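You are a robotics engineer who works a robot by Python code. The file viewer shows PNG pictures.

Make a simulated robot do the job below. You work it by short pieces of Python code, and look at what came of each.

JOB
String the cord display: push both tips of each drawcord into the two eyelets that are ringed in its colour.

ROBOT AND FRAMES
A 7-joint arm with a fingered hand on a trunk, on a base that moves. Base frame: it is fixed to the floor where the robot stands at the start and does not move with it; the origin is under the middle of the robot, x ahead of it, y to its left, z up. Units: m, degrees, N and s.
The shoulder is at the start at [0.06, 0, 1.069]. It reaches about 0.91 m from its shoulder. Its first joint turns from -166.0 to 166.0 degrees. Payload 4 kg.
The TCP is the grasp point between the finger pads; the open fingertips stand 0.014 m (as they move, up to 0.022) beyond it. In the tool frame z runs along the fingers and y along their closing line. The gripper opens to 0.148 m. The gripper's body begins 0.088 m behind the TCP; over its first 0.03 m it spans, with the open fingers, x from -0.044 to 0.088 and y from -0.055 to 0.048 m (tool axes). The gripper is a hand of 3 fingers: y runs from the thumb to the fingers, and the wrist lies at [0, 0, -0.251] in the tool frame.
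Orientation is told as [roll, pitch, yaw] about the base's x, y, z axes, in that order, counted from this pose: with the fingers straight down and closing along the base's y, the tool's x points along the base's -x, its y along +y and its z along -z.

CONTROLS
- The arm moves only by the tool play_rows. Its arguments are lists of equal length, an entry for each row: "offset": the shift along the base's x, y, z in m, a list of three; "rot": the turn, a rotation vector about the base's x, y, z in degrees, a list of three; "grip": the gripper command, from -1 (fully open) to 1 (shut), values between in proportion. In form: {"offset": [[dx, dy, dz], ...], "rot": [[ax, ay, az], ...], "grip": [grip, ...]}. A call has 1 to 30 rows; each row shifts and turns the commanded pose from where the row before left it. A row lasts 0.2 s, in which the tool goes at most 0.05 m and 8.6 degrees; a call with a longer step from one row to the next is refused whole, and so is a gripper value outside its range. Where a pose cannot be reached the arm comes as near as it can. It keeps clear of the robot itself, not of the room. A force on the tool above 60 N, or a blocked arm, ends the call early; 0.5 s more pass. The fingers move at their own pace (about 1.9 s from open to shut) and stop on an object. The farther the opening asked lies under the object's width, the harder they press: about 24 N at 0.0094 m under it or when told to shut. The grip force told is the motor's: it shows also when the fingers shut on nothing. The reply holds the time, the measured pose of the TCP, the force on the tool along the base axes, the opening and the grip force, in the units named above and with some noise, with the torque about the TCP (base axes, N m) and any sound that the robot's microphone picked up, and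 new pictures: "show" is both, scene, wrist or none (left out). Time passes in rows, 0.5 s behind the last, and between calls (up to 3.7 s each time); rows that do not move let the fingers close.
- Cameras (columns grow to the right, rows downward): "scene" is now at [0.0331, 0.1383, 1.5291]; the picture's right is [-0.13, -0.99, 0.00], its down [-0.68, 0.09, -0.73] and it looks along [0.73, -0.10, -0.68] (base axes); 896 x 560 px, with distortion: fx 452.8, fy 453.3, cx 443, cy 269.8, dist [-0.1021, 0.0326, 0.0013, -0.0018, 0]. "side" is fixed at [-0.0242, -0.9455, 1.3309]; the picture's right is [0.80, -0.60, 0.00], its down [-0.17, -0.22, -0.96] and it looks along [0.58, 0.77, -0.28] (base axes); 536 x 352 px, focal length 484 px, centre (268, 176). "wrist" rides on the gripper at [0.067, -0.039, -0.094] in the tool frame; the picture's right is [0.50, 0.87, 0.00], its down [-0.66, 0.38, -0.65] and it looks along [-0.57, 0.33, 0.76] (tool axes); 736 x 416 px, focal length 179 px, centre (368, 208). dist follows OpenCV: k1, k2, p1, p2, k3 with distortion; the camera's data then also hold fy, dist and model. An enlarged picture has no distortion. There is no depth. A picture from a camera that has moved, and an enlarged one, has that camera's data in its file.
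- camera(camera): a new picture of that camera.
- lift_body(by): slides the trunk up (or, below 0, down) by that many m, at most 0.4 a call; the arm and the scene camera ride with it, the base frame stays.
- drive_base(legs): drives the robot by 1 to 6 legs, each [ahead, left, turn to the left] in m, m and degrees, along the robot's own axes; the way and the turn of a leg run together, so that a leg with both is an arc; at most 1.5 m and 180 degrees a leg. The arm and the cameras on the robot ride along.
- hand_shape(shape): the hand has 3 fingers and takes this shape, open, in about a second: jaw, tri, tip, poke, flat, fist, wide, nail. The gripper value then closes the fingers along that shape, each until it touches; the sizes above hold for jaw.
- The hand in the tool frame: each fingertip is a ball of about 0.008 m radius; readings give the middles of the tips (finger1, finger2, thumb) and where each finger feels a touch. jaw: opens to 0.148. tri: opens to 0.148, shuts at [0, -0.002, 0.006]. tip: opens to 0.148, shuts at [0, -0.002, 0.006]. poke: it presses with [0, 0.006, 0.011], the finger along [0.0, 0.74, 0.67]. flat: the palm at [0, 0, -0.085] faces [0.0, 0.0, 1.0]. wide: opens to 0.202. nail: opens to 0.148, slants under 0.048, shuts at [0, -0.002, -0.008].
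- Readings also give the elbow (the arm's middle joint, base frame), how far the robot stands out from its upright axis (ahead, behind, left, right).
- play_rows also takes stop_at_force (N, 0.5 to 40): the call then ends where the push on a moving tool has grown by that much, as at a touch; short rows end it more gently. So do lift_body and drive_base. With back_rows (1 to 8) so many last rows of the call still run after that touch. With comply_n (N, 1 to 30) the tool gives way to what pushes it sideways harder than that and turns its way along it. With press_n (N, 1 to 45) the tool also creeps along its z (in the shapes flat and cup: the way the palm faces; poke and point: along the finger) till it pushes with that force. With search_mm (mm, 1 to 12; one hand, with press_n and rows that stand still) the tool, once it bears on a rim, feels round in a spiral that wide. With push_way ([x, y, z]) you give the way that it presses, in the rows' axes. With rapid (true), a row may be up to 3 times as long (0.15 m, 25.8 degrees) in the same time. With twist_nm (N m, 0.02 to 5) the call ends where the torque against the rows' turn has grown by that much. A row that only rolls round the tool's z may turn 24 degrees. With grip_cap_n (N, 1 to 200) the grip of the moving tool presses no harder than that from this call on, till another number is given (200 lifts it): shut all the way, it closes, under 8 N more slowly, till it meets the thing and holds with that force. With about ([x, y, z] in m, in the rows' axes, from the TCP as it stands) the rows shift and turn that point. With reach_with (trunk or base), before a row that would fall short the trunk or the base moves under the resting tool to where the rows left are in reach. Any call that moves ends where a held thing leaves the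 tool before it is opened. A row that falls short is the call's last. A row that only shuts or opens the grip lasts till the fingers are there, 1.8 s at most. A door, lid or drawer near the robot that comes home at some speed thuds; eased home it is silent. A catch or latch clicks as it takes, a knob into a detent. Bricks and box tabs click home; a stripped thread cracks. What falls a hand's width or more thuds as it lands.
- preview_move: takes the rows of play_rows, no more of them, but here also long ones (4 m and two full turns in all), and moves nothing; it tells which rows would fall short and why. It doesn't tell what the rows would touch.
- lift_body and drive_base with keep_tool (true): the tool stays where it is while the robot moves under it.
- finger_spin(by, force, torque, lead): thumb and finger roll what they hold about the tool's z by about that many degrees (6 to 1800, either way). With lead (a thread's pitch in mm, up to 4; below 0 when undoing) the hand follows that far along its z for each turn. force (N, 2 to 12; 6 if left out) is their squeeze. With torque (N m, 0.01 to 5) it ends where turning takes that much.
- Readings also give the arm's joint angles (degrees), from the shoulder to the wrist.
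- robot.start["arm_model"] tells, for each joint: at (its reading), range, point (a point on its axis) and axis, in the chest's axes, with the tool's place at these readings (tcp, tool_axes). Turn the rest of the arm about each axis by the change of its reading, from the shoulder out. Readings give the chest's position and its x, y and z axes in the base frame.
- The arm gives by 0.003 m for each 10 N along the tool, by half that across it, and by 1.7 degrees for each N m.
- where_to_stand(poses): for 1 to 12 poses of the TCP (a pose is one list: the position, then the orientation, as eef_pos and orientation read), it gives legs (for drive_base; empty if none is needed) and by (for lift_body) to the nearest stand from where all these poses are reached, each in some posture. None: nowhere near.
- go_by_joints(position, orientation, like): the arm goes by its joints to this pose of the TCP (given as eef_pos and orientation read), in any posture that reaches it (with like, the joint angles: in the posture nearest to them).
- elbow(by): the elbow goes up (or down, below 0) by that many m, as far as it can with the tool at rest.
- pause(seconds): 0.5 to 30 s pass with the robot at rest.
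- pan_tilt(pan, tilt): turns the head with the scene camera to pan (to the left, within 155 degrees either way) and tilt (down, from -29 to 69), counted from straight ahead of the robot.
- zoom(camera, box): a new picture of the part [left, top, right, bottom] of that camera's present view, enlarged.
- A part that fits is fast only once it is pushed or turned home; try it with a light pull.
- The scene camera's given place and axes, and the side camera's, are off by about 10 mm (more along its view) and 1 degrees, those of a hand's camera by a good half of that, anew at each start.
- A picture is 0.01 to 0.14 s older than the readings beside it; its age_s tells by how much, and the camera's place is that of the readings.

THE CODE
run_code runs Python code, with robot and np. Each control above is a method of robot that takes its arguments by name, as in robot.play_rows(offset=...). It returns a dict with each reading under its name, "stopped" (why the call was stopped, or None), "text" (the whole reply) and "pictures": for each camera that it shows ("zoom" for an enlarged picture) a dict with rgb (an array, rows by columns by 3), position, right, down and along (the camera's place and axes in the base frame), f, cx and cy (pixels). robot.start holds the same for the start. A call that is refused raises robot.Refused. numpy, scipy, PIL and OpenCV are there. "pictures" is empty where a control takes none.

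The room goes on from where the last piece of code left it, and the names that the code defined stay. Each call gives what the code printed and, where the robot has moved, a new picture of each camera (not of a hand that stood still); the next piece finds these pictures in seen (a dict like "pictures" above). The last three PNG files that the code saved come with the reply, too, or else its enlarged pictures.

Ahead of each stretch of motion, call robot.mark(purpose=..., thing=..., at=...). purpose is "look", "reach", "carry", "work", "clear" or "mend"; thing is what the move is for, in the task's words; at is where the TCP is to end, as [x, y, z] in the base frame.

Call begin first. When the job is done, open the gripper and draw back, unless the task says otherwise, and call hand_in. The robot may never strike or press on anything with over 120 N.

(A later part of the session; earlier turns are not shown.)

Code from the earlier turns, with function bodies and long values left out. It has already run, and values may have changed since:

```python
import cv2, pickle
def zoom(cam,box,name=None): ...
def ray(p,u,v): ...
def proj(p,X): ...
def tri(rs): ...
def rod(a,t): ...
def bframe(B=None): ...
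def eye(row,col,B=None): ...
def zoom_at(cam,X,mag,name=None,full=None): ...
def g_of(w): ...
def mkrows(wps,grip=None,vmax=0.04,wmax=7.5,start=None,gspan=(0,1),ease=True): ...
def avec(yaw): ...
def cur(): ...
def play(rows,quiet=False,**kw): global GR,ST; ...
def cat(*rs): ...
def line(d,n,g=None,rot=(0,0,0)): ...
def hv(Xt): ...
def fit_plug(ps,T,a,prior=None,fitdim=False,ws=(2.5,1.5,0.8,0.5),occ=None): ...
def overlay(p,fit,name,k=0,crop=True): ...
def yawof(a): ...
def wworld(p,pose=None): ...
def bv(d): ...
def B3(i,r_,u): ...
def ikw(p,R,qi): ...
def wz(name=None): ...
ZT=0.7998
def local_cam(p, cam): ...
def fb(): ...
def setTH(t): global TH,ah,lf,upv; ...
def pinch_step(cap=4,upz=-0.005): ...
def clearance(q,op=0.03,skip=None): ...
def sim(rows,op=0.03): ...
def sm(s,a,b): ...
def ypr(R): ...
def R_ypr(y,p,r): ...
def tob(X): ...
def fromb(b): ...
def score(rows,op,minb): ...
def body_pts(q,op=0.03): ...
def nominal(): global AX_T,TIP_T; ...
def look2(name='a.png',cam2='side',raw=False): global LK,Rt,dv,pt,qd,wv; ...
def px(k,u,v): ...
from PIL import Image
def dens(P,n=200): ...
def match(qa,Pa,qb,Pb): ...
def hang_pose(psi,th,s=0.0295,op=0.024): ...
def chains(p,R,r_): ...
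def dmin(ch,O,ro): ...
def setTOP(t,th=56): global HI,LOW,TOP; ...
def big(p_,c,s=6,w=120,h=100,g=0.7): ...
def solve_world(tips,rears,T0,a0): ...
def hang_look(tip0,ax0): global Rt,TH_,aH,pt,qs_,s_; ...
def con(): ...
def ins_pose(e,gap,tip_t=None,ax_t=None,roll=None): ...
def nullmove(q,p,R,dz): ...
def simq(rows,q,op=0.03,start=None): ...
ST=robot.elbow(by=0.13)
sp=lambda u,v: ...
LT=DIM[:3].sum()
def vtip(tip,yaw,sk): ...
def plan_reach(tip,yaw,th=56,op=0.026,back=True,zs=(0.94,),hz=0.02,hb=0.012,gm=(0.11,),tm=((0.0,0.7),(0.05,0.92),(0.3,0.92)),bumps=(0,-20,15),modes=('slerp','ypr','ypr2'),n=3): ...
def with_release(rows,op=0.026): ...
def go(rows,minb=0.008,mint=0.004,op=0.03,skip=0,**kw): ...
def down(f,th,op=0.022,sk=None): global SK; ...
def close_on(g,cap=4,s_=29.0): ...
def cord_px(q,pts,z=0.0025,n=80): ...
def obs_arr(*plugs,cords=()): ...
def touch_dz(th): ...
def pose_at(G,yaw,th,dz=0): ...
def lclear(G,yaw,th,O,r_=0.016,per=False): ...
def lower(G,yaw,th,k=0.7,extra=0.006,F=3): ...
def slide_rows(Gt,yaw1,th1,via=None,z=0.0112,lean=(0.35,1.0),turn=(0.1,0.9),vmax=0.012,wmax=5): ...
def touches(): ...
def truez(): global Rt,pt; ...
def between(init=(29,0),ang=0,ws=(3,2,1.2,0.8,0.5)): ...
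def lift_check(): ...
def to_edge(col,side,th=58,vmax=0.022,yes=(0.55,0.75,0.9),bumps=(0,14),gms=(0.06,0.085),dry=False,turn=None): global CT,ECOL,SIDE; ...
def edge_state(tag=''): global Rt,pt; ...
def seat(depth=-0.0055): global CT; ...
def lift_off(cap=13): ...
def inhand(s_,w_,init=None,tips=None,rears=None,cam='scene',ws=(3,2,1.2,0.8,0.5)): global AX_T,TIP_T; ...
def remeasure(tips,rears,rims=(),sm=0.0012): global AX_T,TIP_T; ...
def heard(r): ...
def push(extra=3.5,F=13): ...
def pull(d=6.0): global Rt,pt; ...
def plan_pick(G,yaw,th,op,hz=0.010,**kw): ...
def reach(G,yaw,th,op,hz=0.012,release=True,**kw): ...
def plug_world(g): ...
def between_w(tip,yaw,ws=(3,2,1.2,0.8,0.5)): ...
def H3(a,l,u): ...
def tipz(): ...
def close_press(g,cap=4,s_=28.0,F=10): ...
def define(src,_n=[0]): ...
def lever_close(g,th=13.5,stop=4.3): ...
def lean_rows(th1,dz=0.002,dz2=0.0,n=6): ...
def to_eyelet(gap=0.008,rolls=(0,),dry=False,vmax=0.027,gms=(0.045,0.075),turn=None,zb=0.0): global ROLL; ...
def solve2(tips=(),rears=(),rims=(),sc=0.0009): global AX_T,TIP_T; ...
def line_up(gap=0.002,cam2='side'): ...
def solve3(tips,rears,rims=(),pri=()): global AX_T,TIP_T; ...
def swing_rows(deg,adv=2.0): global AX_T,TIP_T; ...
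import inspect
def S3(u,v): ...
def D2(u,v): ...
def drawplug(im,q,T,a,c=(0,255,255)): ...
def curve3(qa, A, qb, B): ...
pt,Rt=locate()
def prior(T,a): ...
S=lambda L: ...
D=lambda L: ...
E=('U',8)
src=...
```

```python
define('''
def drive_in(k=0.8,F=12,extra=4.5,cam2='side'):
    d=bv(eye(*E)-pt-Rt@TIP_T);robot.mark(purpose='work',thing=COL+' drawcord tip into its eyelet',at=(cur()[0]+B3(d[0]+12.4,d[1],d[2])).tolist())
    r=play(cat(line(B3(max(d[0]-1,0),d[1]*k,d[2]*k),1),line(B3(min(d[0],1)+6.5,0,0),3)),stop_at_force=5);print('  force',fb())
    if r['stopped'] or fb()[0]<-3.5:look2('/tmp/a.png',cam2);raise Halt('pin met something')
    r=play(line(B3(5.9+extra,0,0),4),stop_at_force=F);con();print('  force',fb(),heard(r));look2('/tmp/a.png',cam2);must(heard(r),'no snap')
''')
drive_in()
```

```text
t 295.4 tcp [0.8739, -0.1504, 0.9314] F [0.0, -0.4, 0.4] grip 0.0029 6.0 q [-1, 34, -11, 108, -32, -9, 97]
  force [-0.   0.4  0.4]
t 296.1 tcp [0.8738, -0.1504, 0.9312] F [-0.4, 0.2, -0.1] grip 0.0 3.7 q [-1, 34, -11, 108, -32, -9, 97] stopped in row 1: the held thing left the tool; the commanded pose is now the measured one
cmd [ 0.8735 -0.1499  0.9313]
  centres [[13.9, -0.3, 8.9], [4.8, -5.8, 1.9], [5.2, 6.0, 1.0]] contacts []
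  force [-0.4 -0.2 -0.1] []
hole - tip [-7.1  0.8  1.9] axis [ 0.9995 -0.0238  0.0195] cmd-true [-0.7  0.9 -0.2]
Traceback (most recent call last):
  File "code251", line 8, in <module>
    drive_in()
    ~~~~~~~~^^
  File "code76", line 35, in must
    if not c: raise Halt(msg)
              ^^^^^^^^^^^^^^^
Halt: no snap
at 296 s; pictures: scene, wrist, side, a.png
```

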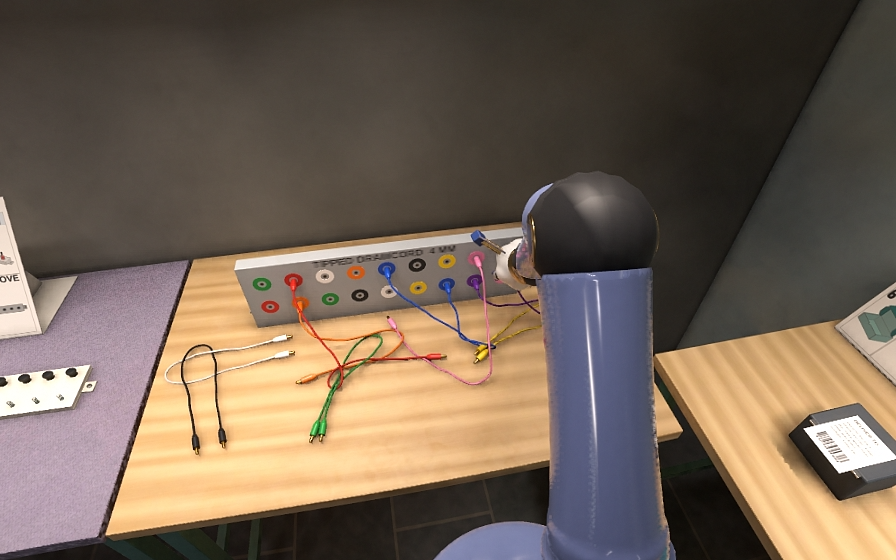

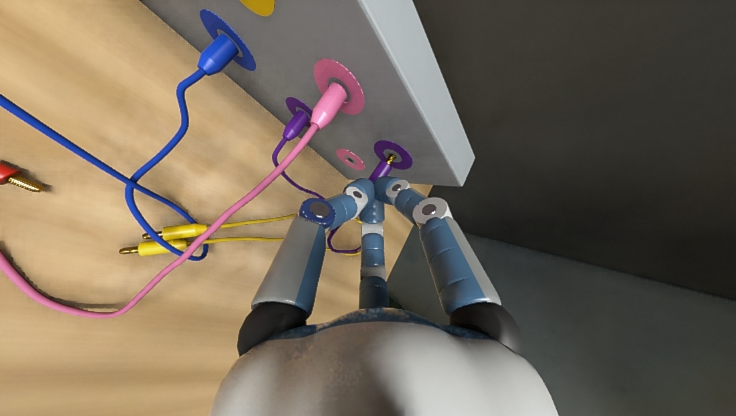

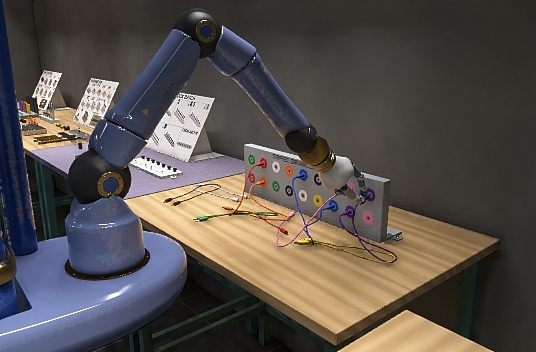

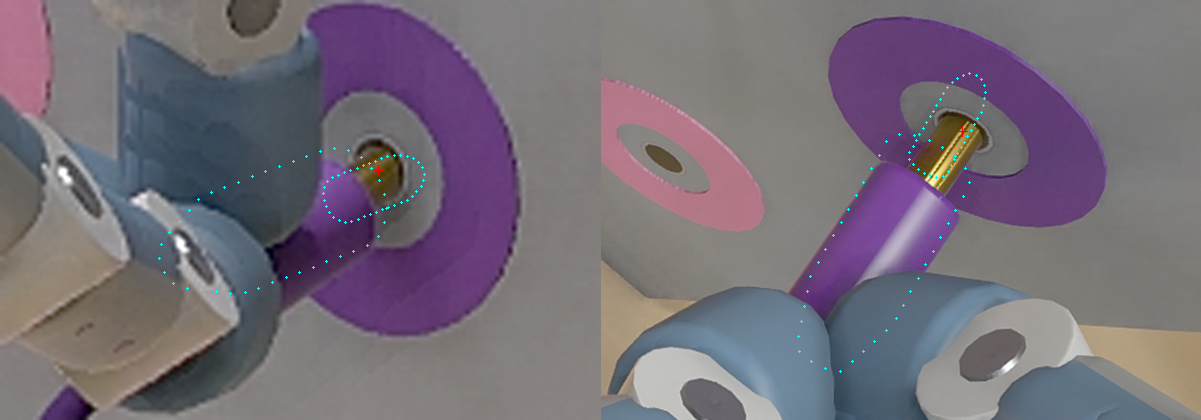

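```python
w_=zoom('wrist',[315,150,438,220]);d_=zoom_at('side',eye(*E)-B3(25,0,5),6);qd=local_cam(d_,'side');qw=wworld(w_,(pt,Rt))
Image.fromarray(big(d_,proj(qd,eye(*E)-B3(25,0,8))[0],5,200,150)).save('/tmp/b.png')
Q=[l[0] for l in LK];a0=B3(1,0,0.25);a0/=np.linalg.norm(a0)
def prior(T,a): return list(np.cross(eye(*E)-T,a)/0.0007)
f=fit_plug(Q,eye(*E)+0.003*a0,a0,prior=prior,ws=(2.5,1.5,1.0,0.7,0.5));print(bv(f['T']-eye(*E)),bv(f['a'])/1000,f['n'],f['inl'])
Image.fromarray(np.hstack([cv2.resize(overlay(q,f,None,k),(600,480)) for k,q in enumerate(Q)])).save('/tmp/a.png')
print([bv(pt+Rt@np.array(x)-eye(*E)) for x in ST['fingertips']],bv(f['T']-LT*f['a']-eye(*E)),bv(Rt[:,2])/1000)
```

```text
origin 168 105 5
[ 2.   0.3 -0.4] [ 0.9894  0.1317 -0.0608] 97 81
[array([-32.9,   1.8,   7.5]), array([-42.2,   5.4,  -0.2]), array([-39.5,  -6.1,  -0.9])] [-36.9  -4.9   2. ] [ 0.7162  0.1305 -0.6856]
at 296 s; pictures: b.png, a.png
```

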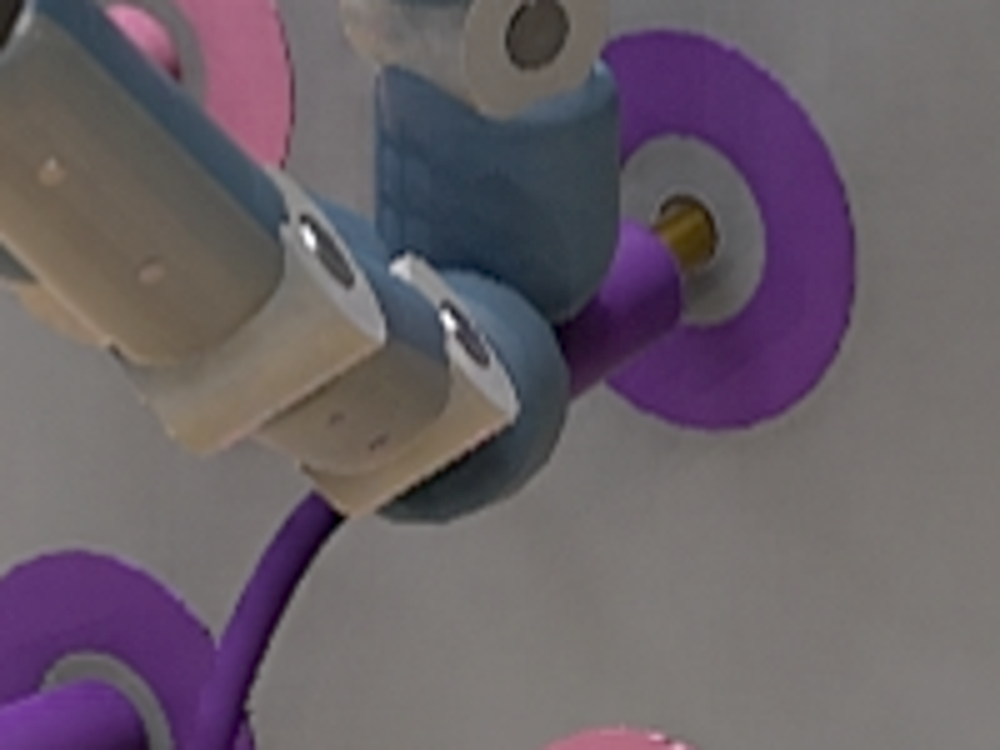

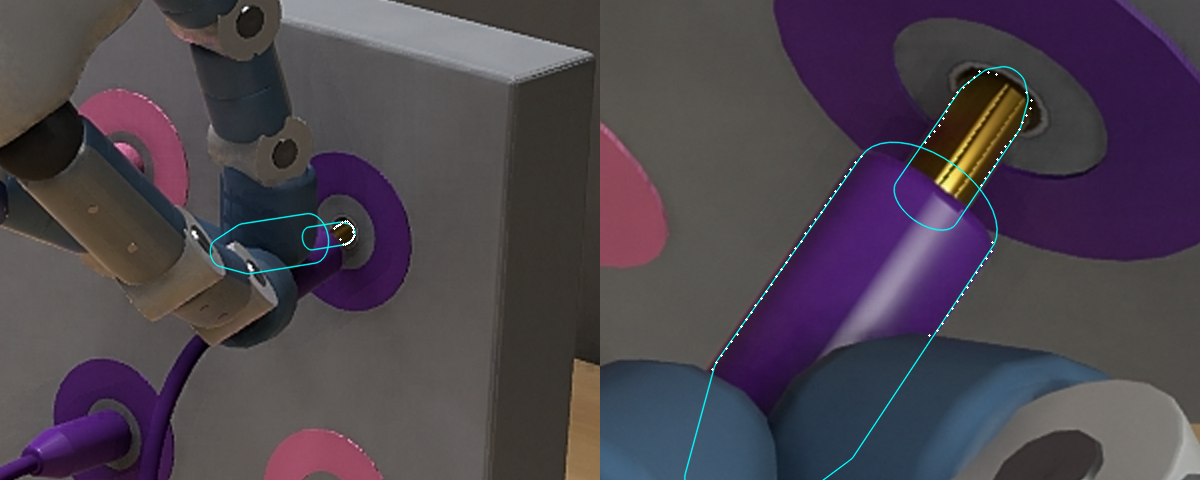

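```python
def lk(k,u,v):return ray(LK[k][0],*(np.array([u-600*k,v])/LK[k][1][2]+LK[k][1][:2]))
n1=np.cross(ray(qd,168+688/5,105+230/5)[1],ray(qd,168+560/5,105+358/5)[1]);n2=np.cross(lk(1,962,128)[1],lk(1,852,282)[1]);a0=np.cross(n1,n2);a0/=np.linalg.norm(a0);a0*=np.sign(a0[0])
F_,e=tri([ray(qd,168+655/5,105+265/5),lk(1,920,186)]);print(bv(a0)/1000,bv(F_-eye(*E)),e)
T0=F_+a0*0.0123
f=fit_plug(Q,T0,a0,prior=prior,ws=(0.9,0.7,0.5));print(bv(f['T']-eye(*E)),bv(f['a'])/1000,f['n'],f['inl'])
Image.fromarray(np.hstack([cv2.resize(overlay(q,f,None,k),(600,480)) for k,q in enumerate(Q)])).save('/tmp/a.png')
```

```text
[ 0.941  -0.1048  0.3218] [-6.8  1.1 -2.1] [np.float64(0.0010054243211642419), np.float64(0.0010054243211642085)]
[ 3.3 -0.2  0.7] [ 0.9726 -0.0515  0.2268] 112 78
at 296 s; pictures: a.png
```

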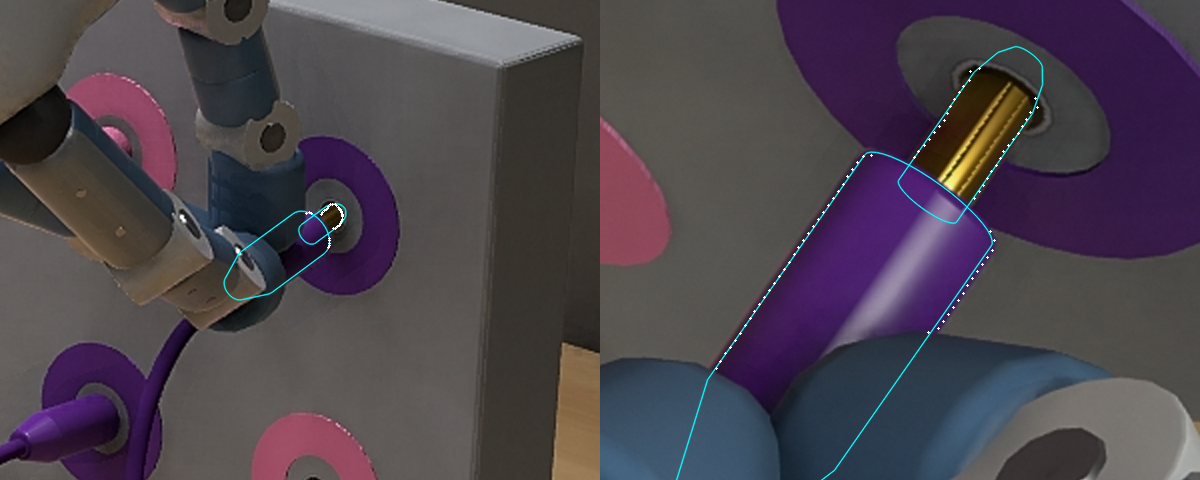

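```python
n_,rv_,u_=bframe();a1=f['a']+0.3*(a0-f['a']);a1/=np.linalg.norm(a1);T1=eye(*E)+a1*0.0035;c_=np.array([0,0,0.006])
p,R=cur();zt=n_*np.cos(np.radians(20))-u_*np.sin(np.radians(20));k=np.cross(Rt[:,2],zt);dR=rod(k/np.linalg.norm(k),np.arccos(Rt[:,2]@zt))
G1=T1-a1*0.028+(p-pt)*0.5;R2=dR@R
rows=cat(line(B3(-1,0,1),1,g_of(0.028)),mkrows([(G1-R2@c_,R2)],start=(p+B3(-1,0,1),R),vmax=0.008,wmax=6));rows['grip']=[g_of(0.028)]*len(rows['grip'])
robot.mark(purpose='mend',thing='purple drawcord tip, hanging in its eyelet',at=(G1-R2@c_).tolist())
go(rows,minb=0.0,op=0.028);TIP_T,AX_T=R2.T@(T1-(G1-R2@c_)),R2.T@a1;WB=[315,150,438,220];look2('/tmp/a.png')
print([bv(pt+Rt@np.array(x)-eye(*E)) for x in ST['fingertips']],bv(T1-a1*0.028-eye(*E)))
```

```text
rows 7 clear board 0.006 table 0.092 ik True min|q6| 9 end [-2, 46, -19, 114, -22, -53, 89]
t 298.0 tcp [0.8888, -0.1502, 0.9201] F [-0.1, -0.2, -0.6] grip 0.0278 0.0 q [0, 45, -17, 114, -23, -52, 88]
hole - tip [-2.5  1.2 -1.1] axis [ 0.9643 -0.0721  0.2546] cmd-true [ 0.8  0.8 -0.3]
[array([-16.6,   4.7,  14.2]), array([-29.5,  18.8, -18.8]), array([-27.7, -18.7, -14.4])] [-23.6   1.7  -6.3]
at 298 s; pictures: scene, wrist, side, a.png
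```

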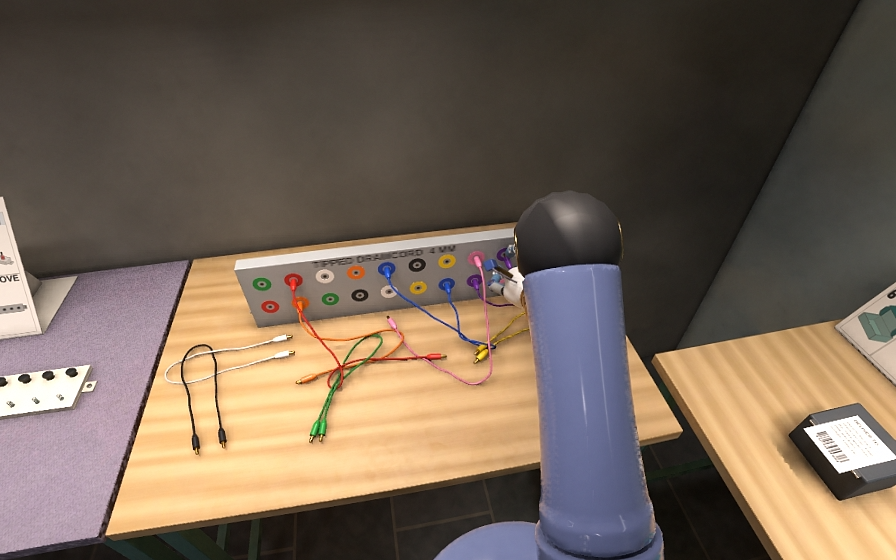

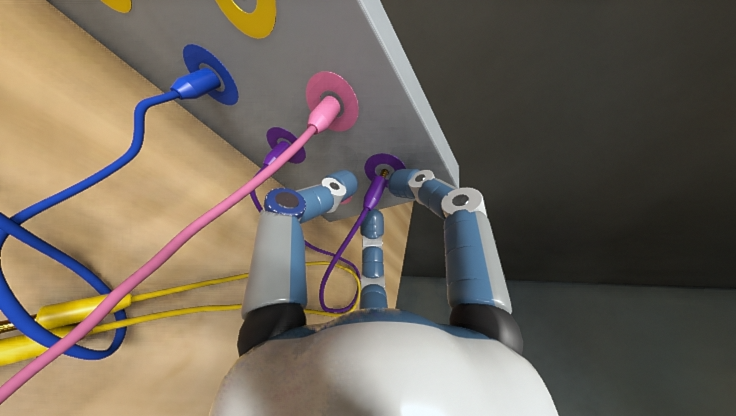

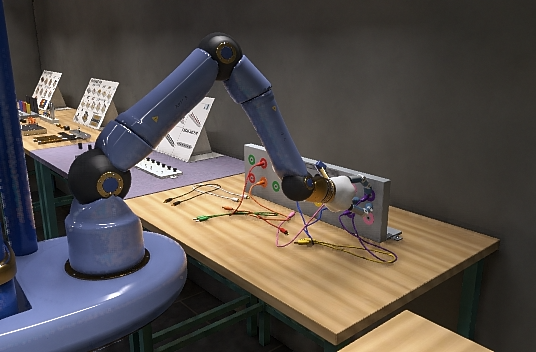

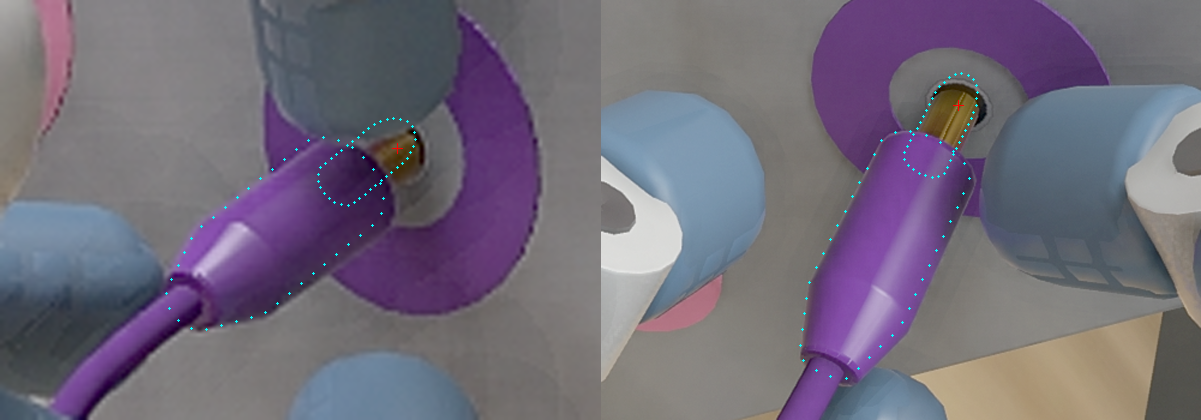

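```python
r=play(cat(line(B3(0.7,0,0),1,g_of(0.016)),line(B3(0,0,0.5),1,g_of(0.0115)),line(B3(0,0,0),1,g_of(0.008))),grip_cap_n=5);con()
r=play(cat(line(B3(2.5,-1.5,5.8),3,1.0)),grip_cap_n=12,stop_at_force=7);con();print(fb());look2('/tmp/a.png')
```

```text
t 300.0 tcp [0.889, -0.1521, 0.9204] F [-0.2, -0.6, 0.8] grip 0.016 4.6 q [-1, 45, -18, 114, -23, -52, 89]
  centres [[16.4, -0.1, 15.5], [0.7, -10.7, 1.4], [0.2, 12.2, 1.4]] contacts [[17.5, 1.8, 8.5], [0.3, -5.0, 5.1], [2.6, 5.9, 3.9]]
t 301.1 tcp [0.8906, -0.1498, 0.9259] F [-2.6, -0.2, -0.5] grip 0.0157 12.3 q [-1, 44, -18, 114, -23, -51, 89]
  centres [[13.3, 0.5, 14.3], [0.2, -8.9, 3.7], [-0.1, 11.6, 2.4]] contacts [[10.3, 0.5, 9.2], [0.7, -3.9, 6.0], [2.2, 6.2, 5.1]]
[-2.6  0.  -0.5]
hole - tip [-5.7  2.5 -6.6] axis [ 0.9647 -0.0711  0.2537] cmd-true [0.9 0.6 0.5]
at 301 s; pictures: scene, wrist, side, a.png
```

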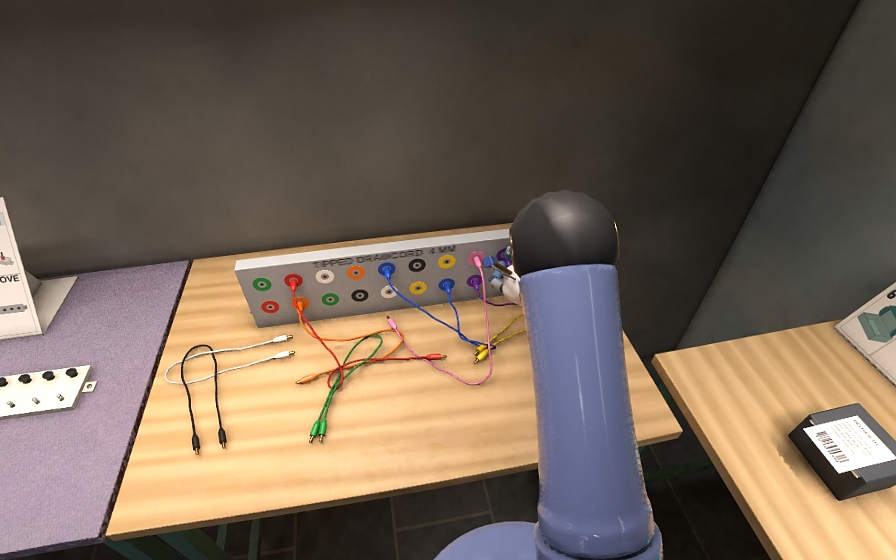

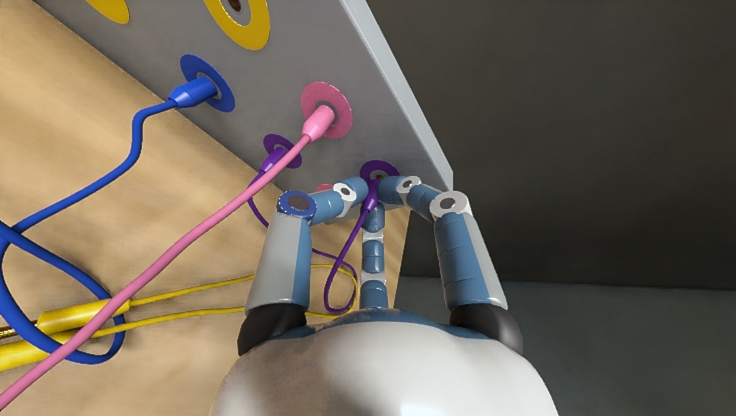

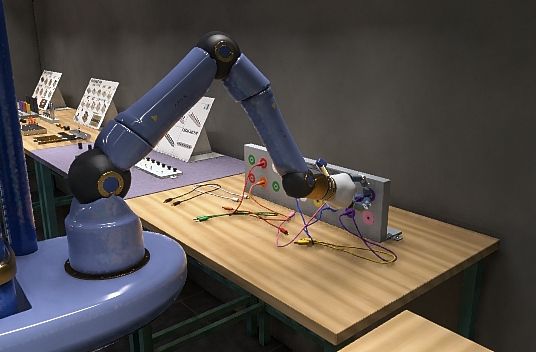

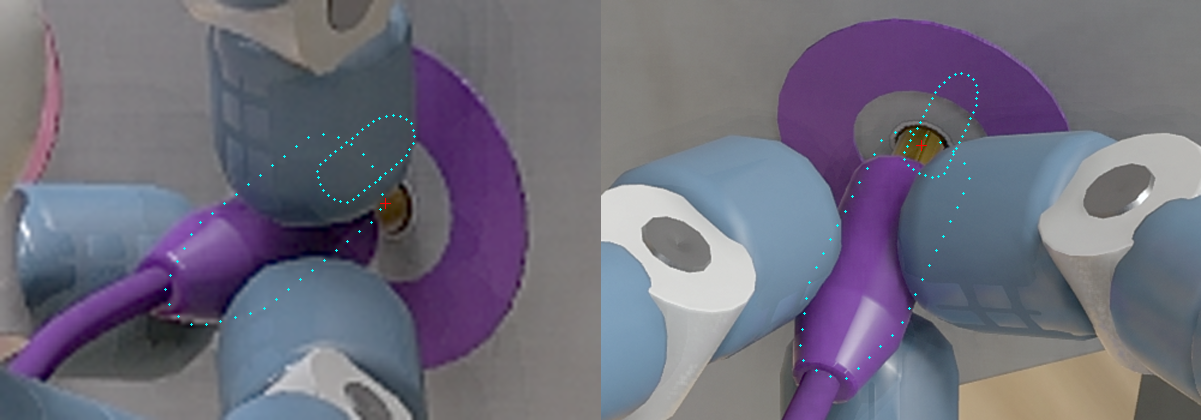

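```python
TIP_T,AX_T=Rt.T@(eye(*E)+B3(5,0,0)-pt),Rt.T@bframe()[0]
robot.mark(purpose='work',thing='purple drawcord tip into its eyelet',at=(cur()[0]+B3(7.5,0,0)).tolist())
home()
```

```text
t 302.6 tcp [0.9008, -0.1498, 0.9271] F [-7.7, 0.5, -1.4] grip 0.0154 12.5 q [-1, 45, -18, 112, -24, -50, 89]
  centres [[12.3, 0.3, 15.3], [0.4, -8.8, 3.4], [0.3, 11.4, 1.4]] contacts [[10.2, -0.1, 9.8], [1.0, -4.5, 5.0], [2.2, 7.5, 4.4]]
  force [-7.7 -1.  -1.4] []
hole - tip [-13.6  -0.8  -2. ] axis [ 1.     -0.0023 -0.0015] cmd-true [ 3.3 -0.2 -0.7]
Traceback (most recent call last):
  File "code256", line 3, in <module>
    home()
    ~~~~^^
  File "code76", line 35, in must
    if not c: raise Halt(msg)
              ^^^^^^^^^^^^^^^
Halt: no snap
at 303 s; pictures: scene, wrist, side, a.png
```

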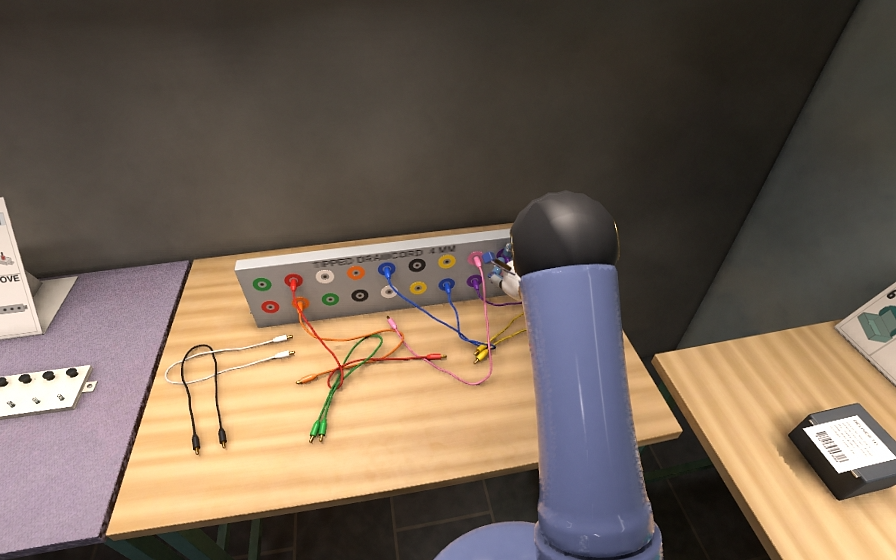

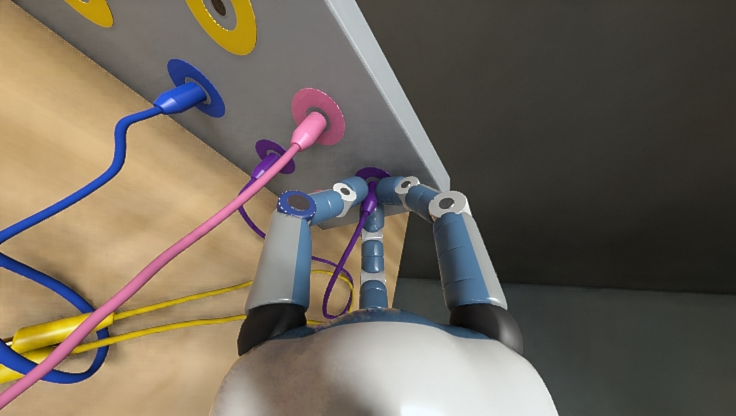

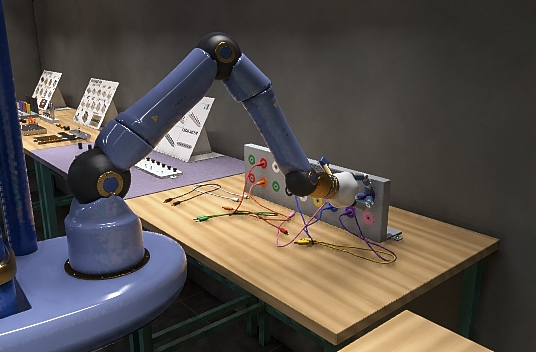

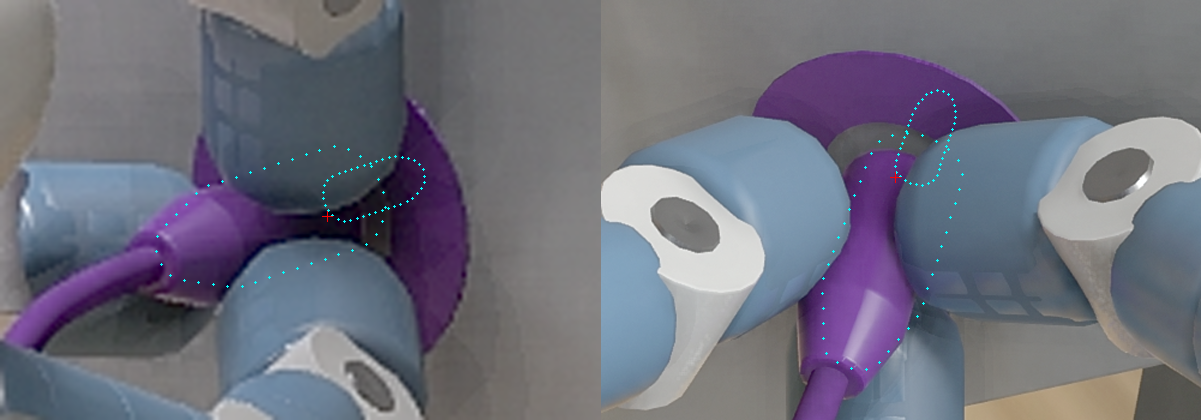

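```python
r=play(line(B3(3,-0.4,-0.8),2),stop_at_force=7,grip_cap_n=15);con();print(fb(),heard(r));look2('/tmp/a.png')
```

```text
t 303.3 tcp [0.901, -0.1495, 0.928] F [-8.9, -0.7, 2.0] grip 0.0158 15.3 q [-1, 45, -18, 111, -23, -50, 89] heard: snap
  centres [[12.3, 0.3, 15.3], [0.5, -8.5, 3.5], [-0.3, 11.1, 1.7]] contacts [[11.1, 0.7, 7.8], [0.6, -3.1, 5.2], [1.7, 7.2, 4.6]]
[-8.9  0.2  2. ] ['heard: snap']
hole - tip [-15.8  -0.7  -1.8] axis [ 1.     -0.0004  0.0012] cmd-true [ 4.1 -0.5 -1.2]
at 303 s; pictures: scene, wrist, side, a.png
```

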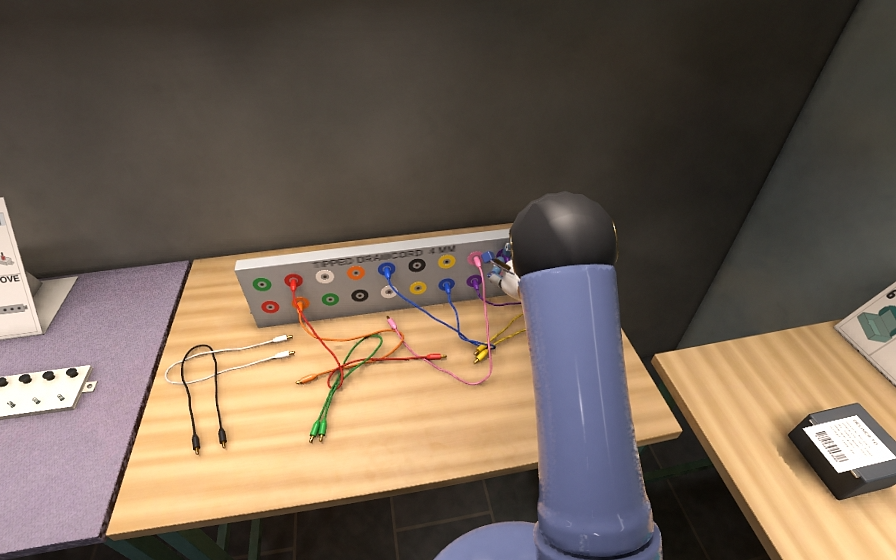

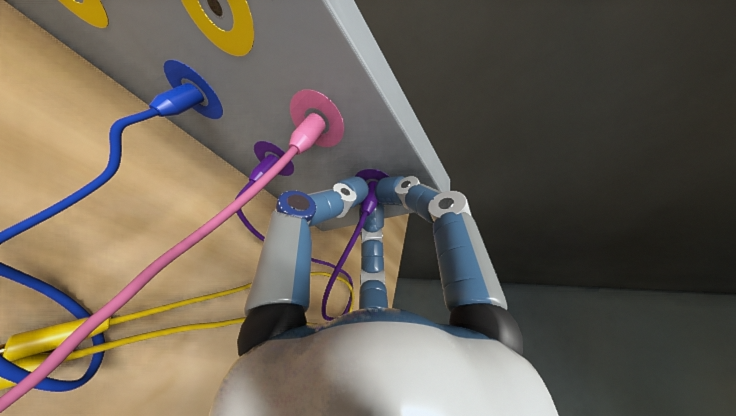

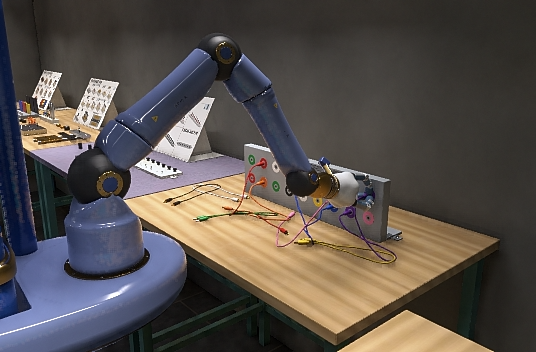

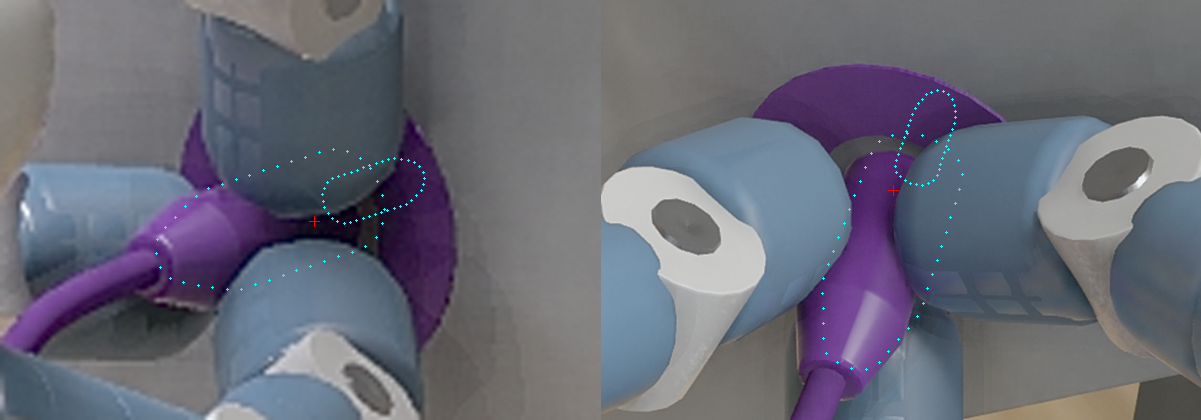

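```python
pull(7.2)
s_=zoom('scene',[410,300,559,393]);qs=local_cam(s_,'scene');Image.fromarray(big(s_,(510,270),3,400,280)).save('/tmp/a.png')
d_=zoom('side',[286,212,406,290]);qd=local_cam(d_,'side');Image.fromarray(d_['rgb']).resize((1340,880),Image.BICUBIC).save('/tmp/b.png')
```

```text
t 304.4 tcp [0.9007, -0.1493, 0.9272] F [3.3, -1.2, 0.5] grip 0.0152 15.1 q [-1, 45, -18, 112, -23, -50, 89]
  pull 3.2 N, hole-tip [-14.6  -0.6  -1.8]
7 done
origin 310 130 3
at 304 s; pictures: scene, wrist, side, a.png, b.png
```

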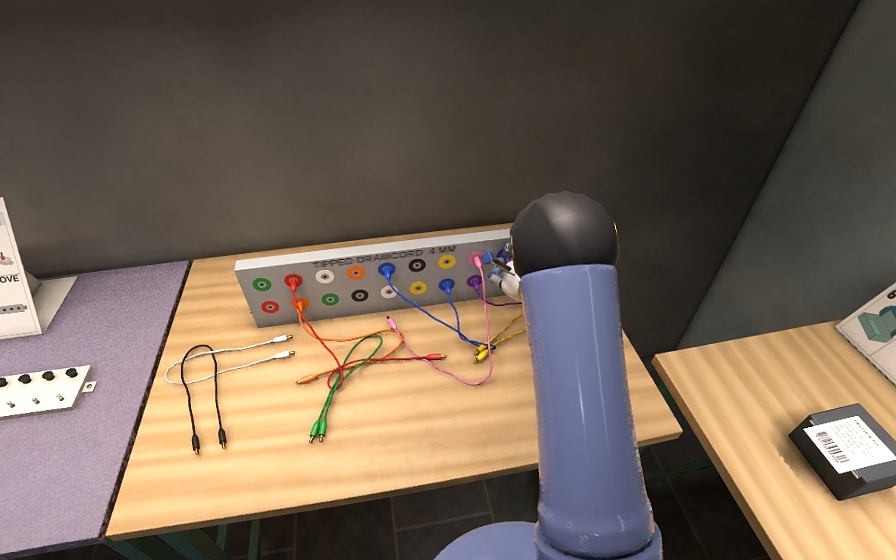

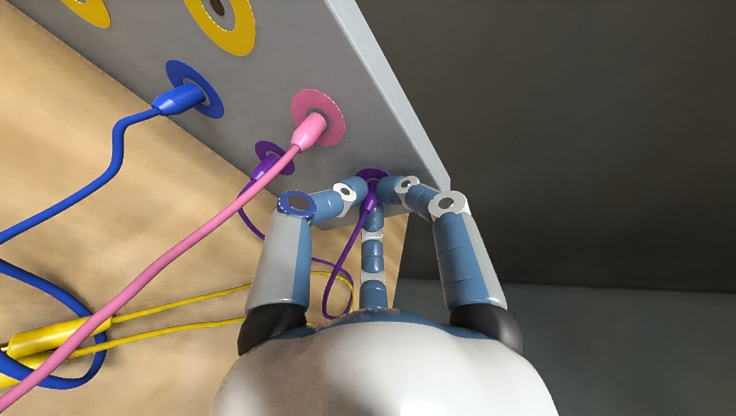

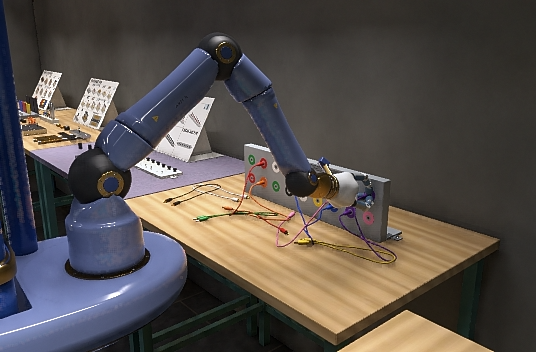

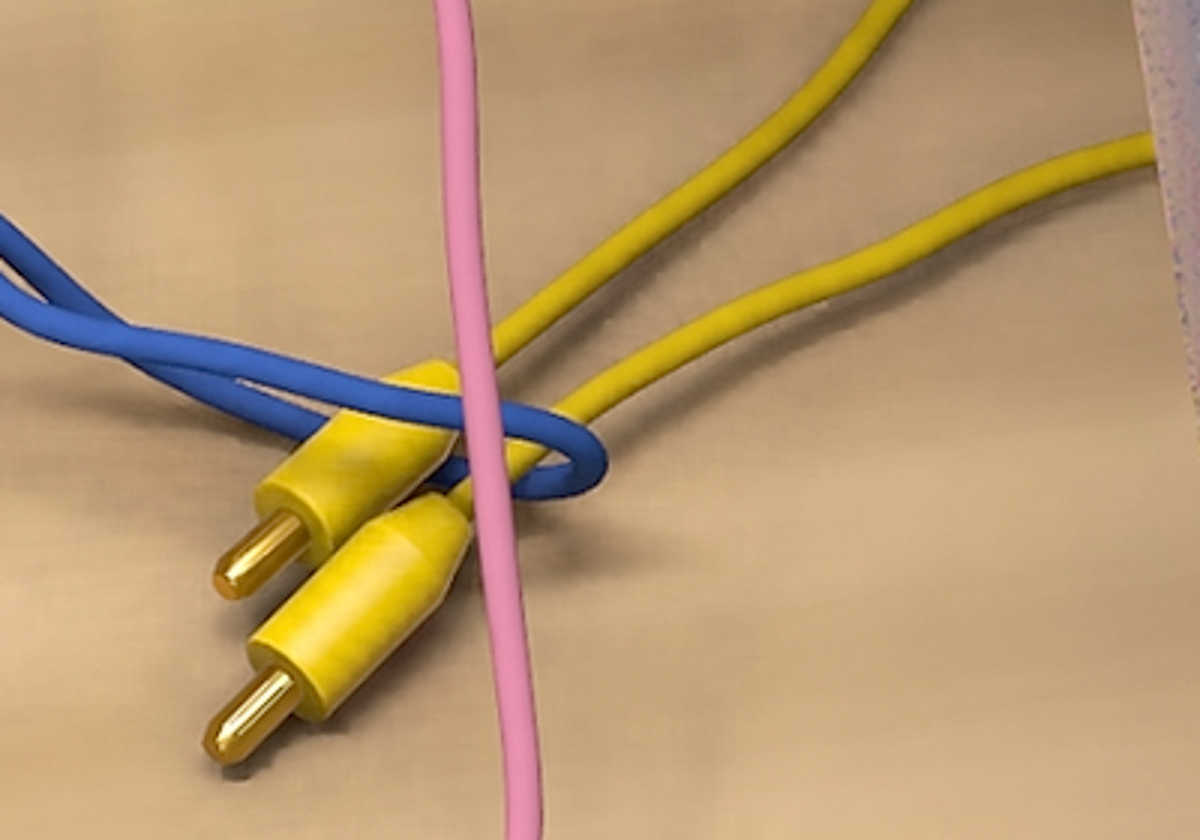

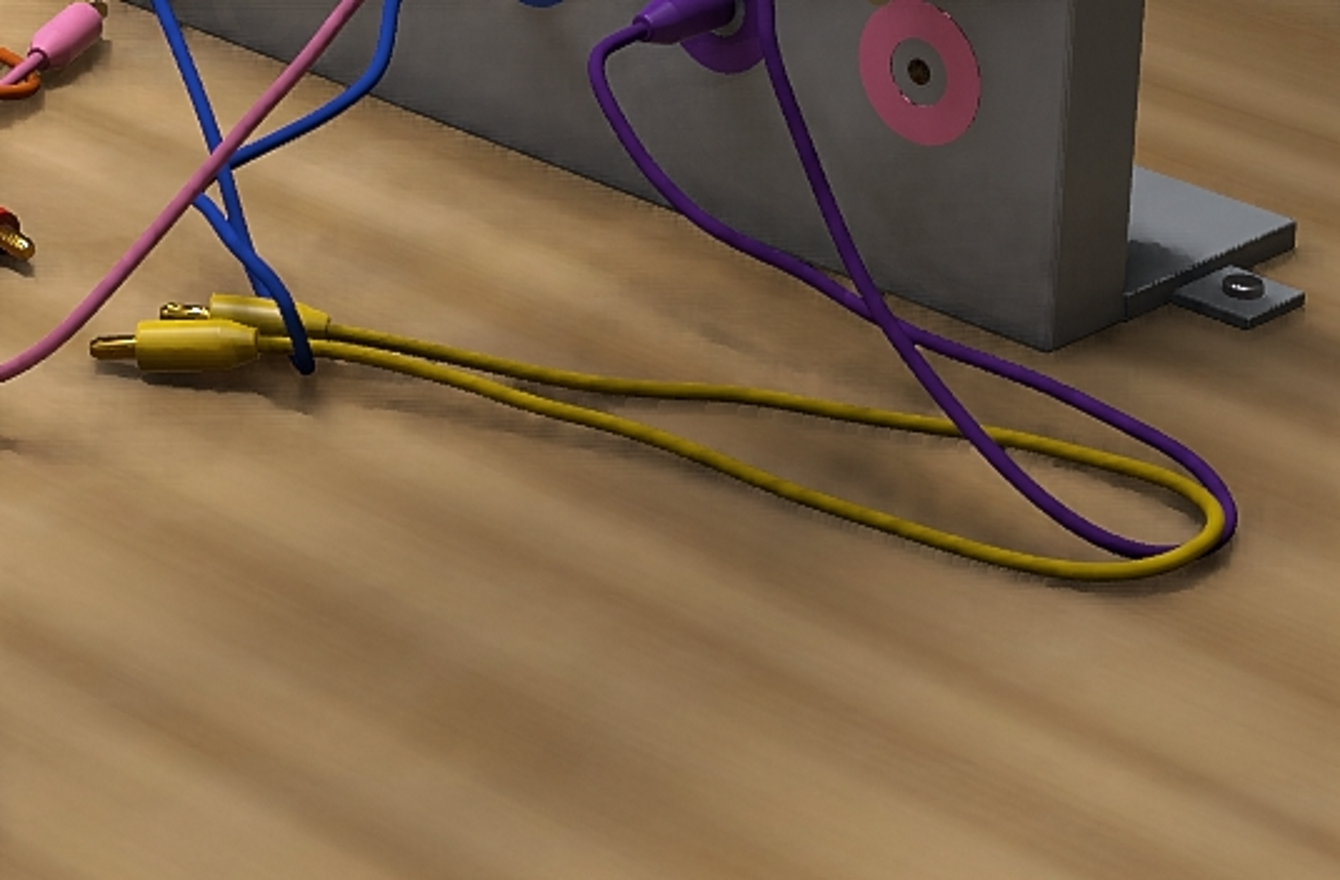

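```python
S=lambda L:[(310+u/3,130+v/3) for u,v in L];D=lambda L:[(u/2.5,v/2.5) for u,v in L]
print('ya');YA=curve3(qs,S([(463,378),(520,330),(600,262),(700,190),(800,110)]),qd,D([(325,328),(380,338),(450,357),(520,373),(600,387),(700,392),(800,402)]))
print('yb');YB=curve3(qs,S([(458,505),(560,420),(640,367),(740,315),(850,270)]),qd,D([(258,343),(330,350),(400,364),(480,386),(560,410),(650,437),(760,482)]))
print(tri([ray(qs,*S([(222,585)])[0]),ray(qd,*D([(160,312)])[0])]),tri([ray(qs,*S([(216,750)])[0]),ray(qd,*D([(90,347)])[0])]))
print(yawof(YA[0]-YA[2]))
COL='yellow';yY=yawof(YA[0]-YA[2]);G=YA[0]-0.040*avec(yY)
W_=[wp(0.825,-0.15,0.935,20,54),wp(0.795,-0.15,0.90,60,48),wp(0.80,-0.135,0.855,100,43),wp(G[0],G[1],ZT+0.026,116)]
setTH(42);rows=leave(W_,dry=True,op0=0.024,op=0.012,back=(-25,0,8))
Image.fromarray(np.zeros((8,8,3),'uint8')).save('/tmp/a.png')
```

```text
ya
   (464.33333333333337, 256.0) [ 0.782  -0.0919  0.8096] h 9.8 e 0.0
   (483.33333333333337, 240.0) [ 0.7889 -0.1     0.8085] h 8.7 e 0.0
   (510.0, 217.33333333333331) [ 0.8005 -0.1121  0.8048] h 5.0 e 0.0
   (543.3333333333334, 193.33333333333334) [ 0.8114 -0.1266  0.8027] h 2.9 e 0.1
   (576.6666666666667, 166.66666666666666) [ 0.8232 -0.1415  0.8014] h 1.6 e 0.1
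yb
   (462.66666666666663, 298.33333333333337) [ 0.7646 -0.0878  0.8093] h 9.5 e 0.0
   (496.66666666666663, 270.0) [ 0.775  -0.1017  0.8093] h 9.5 e 0.0
   (523.3333333333334, 252.33333333333331) [ 0.7818 -0.1125  0.8086] h 8.8 e 0.0
   (556.6666666666666, 235.0) [ 0.7888 -0.1259  0.8074] h 7.6 e 0.1
   (593.3333333333333, 220.0) [ 0.7946 -0.1403  0.8064] h 6.6 e 0.0
(array([ 0.7564, -0.0594,  0.8097]), [np.float64(0.00013190166916660437), np.float64(0.0001319016691667205)]) (array([ 0.7381, -0.0557,  0.8044]), [np.float64(0.00026112618374655197), np.float64(0.0002611261837466121)])
132.42399991948628
  rows 19 board -0.003 table 0.015 ik False q6 43 margin 5 step 17 [  17.   89.  -17.   10. -133. -110.  108.]
at 304 s; pictures: a.png
```

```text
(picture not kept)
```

```python
q_=np.array([15,78,-2,33,-145,-96,109.])
for d in (0.034,0.011):
  for th in (42,38):
    for yw in (104,110,116,122):
        G=YA[0]-d*avec(yY);p,R=wp(G[0],G[1],ZT+0.01,yw,th);q,ok=ikw(p,R,q_);print(d,th,yw,ok,q.round(),np.round(clearance(q,0.012),3))
```

```text
0.034 42 104 True [  19.   73.   -2.   46. -144.  -88.  106.] [0.05  0.001]
0.034 42 110 True [  18.   78.   -3.   36. -146.  -95.  105.] [0.043 0.001]
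0.034 42 116 True [  17.   86.   -3.   19. -147. -104.  106.] [0.034 0.001]
0.034 42 122 False [  17.   91.   -4.    9. -148. -111.  104.] [0.029 0.001]
0.034 38 104 True [  17.   70.   -4.   51. -145.  -84.  106.] [0.052 0.001]
0.034 38 110 True [  16.   74.   -4.   43. -147.  -89.  104.] [0.045 0.001]
0.034 38 116 True [  16.   78.   -4.   34. -149.  -96.  102.] [0.033 0.001]
0.034 38 122 True [  15.   87.   -4.   17. -151. -105.  102.] [0.021 0.001]
0.011 42 104 True [  18.   68.   -2.   56. -143.  -83.  104.] [0.054 0.001]
0.011 42 110 True [  17.   72.   -3.   49. -145.  -88.  102.] [0.048 0.001]
0.011 42 116 True [  16.   76.   -3.   41. -148.  -94.  100.] [0.039 0.001]
0.011 42 122 True [  15.   81.   -3.   31. -150. -101.   99.] [0.026 0.001]
0.011 38 104 True [  16.   66.   -4.   60. -144.  -79.  104.] [0.052 0.001]
0.011 38 110 True [  15.   69.   -4.   54. -147.  -84.  102.] [0.046 0.001]
0.011 38 116 True [  14.   72.   -4.   48. -149.  -89.   99.] [0.041 0.001]
0.011 38 122 True [  13.   75.   -4.   40. -151.  -94.   97.] [0.029 0.001]
at 304 s; pictures: none, as the robot has not moved
```

```python
src=inspect.getsource(leave).replace("rows=cat(line(B3(0.5,0,0),1,g_of(op0)),rows)","o_=np.array(rows['offset']);o_[0]-=B3(*first[:3]);rows['offset']=o_.tolist();rows['grip'][0]=g_of(min(op0,0.016));rows=cat(line(B3(*first[:3]),1,g_of(first[3])),rows)").replace("vmax=0.04,**kw","vmax=0.04,first=(0.5,0,0,0.014),**kw");define(src)
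G=YA[0]-0.034*avec(yY)
W_=[wp(0.825,-0.15,0.935,20,54),wp(0.795,-0.15,0.90,60,48),wp(0.80,-0.135,0.855,98,43),wp(G[0],G[1],ZT+0.026,110,41)]
kw_=dict(op0=0.024,op=0.012,back=(-25,0,8),first=(-1.5,0,0,0.0135));rows=leave(W_,dry=True,**kw_)
leave(W_,minb=0.002,**kw_);setTH(41);E=('L',5)
w_=wz('/tmp/a.png');d_=zoom_at('side',np.r_[G[:2],ZT+0.015],6,'/tmp/b.png');print([hv(Rt.T@(x-pt)) for x in YA[:4]],[hv(Rt.T@(x-pt)) for x in YB[1:]])
```

```text
rows 18 board -0.001 table 0.015 ik True q6 43 margin 18 step 14 [  13.   76.  -18.   39. -133.  -97.  101.]
  rows 18 clear board -0.001 table 0.015 ik True min|q6| 43 end [13, 76, -18, 39, -133, -97, 101]
t 308.7 tcp [0.8031, -0.1159, 0.8373] F [0.5, -0.1, -0.1] grip 0.012 0.1 q [12, 76, -20, 40, -131, -98, 101]
  true z of tips [41.0, 28.5, 28.3] contacts [] cmd-true [ 0.7  1.8 -1.4]
[array([ 32.9,  11.6, -17.6]), array([ 22.9,   7.9, -18.7]), array([  7.6,   1.2, -22.4]), array([ -9.8,  -4. , -24.5])] [array([ 26.1,  21.6, -17.9]), array([ 13.6,  18.9, -18.6]), array([ -1.3,  17. , -19.8]), array([-16.9,  16.4, -20.8])]
at 309 s; pictures: scene, wrist, side, a.png, b.png
```

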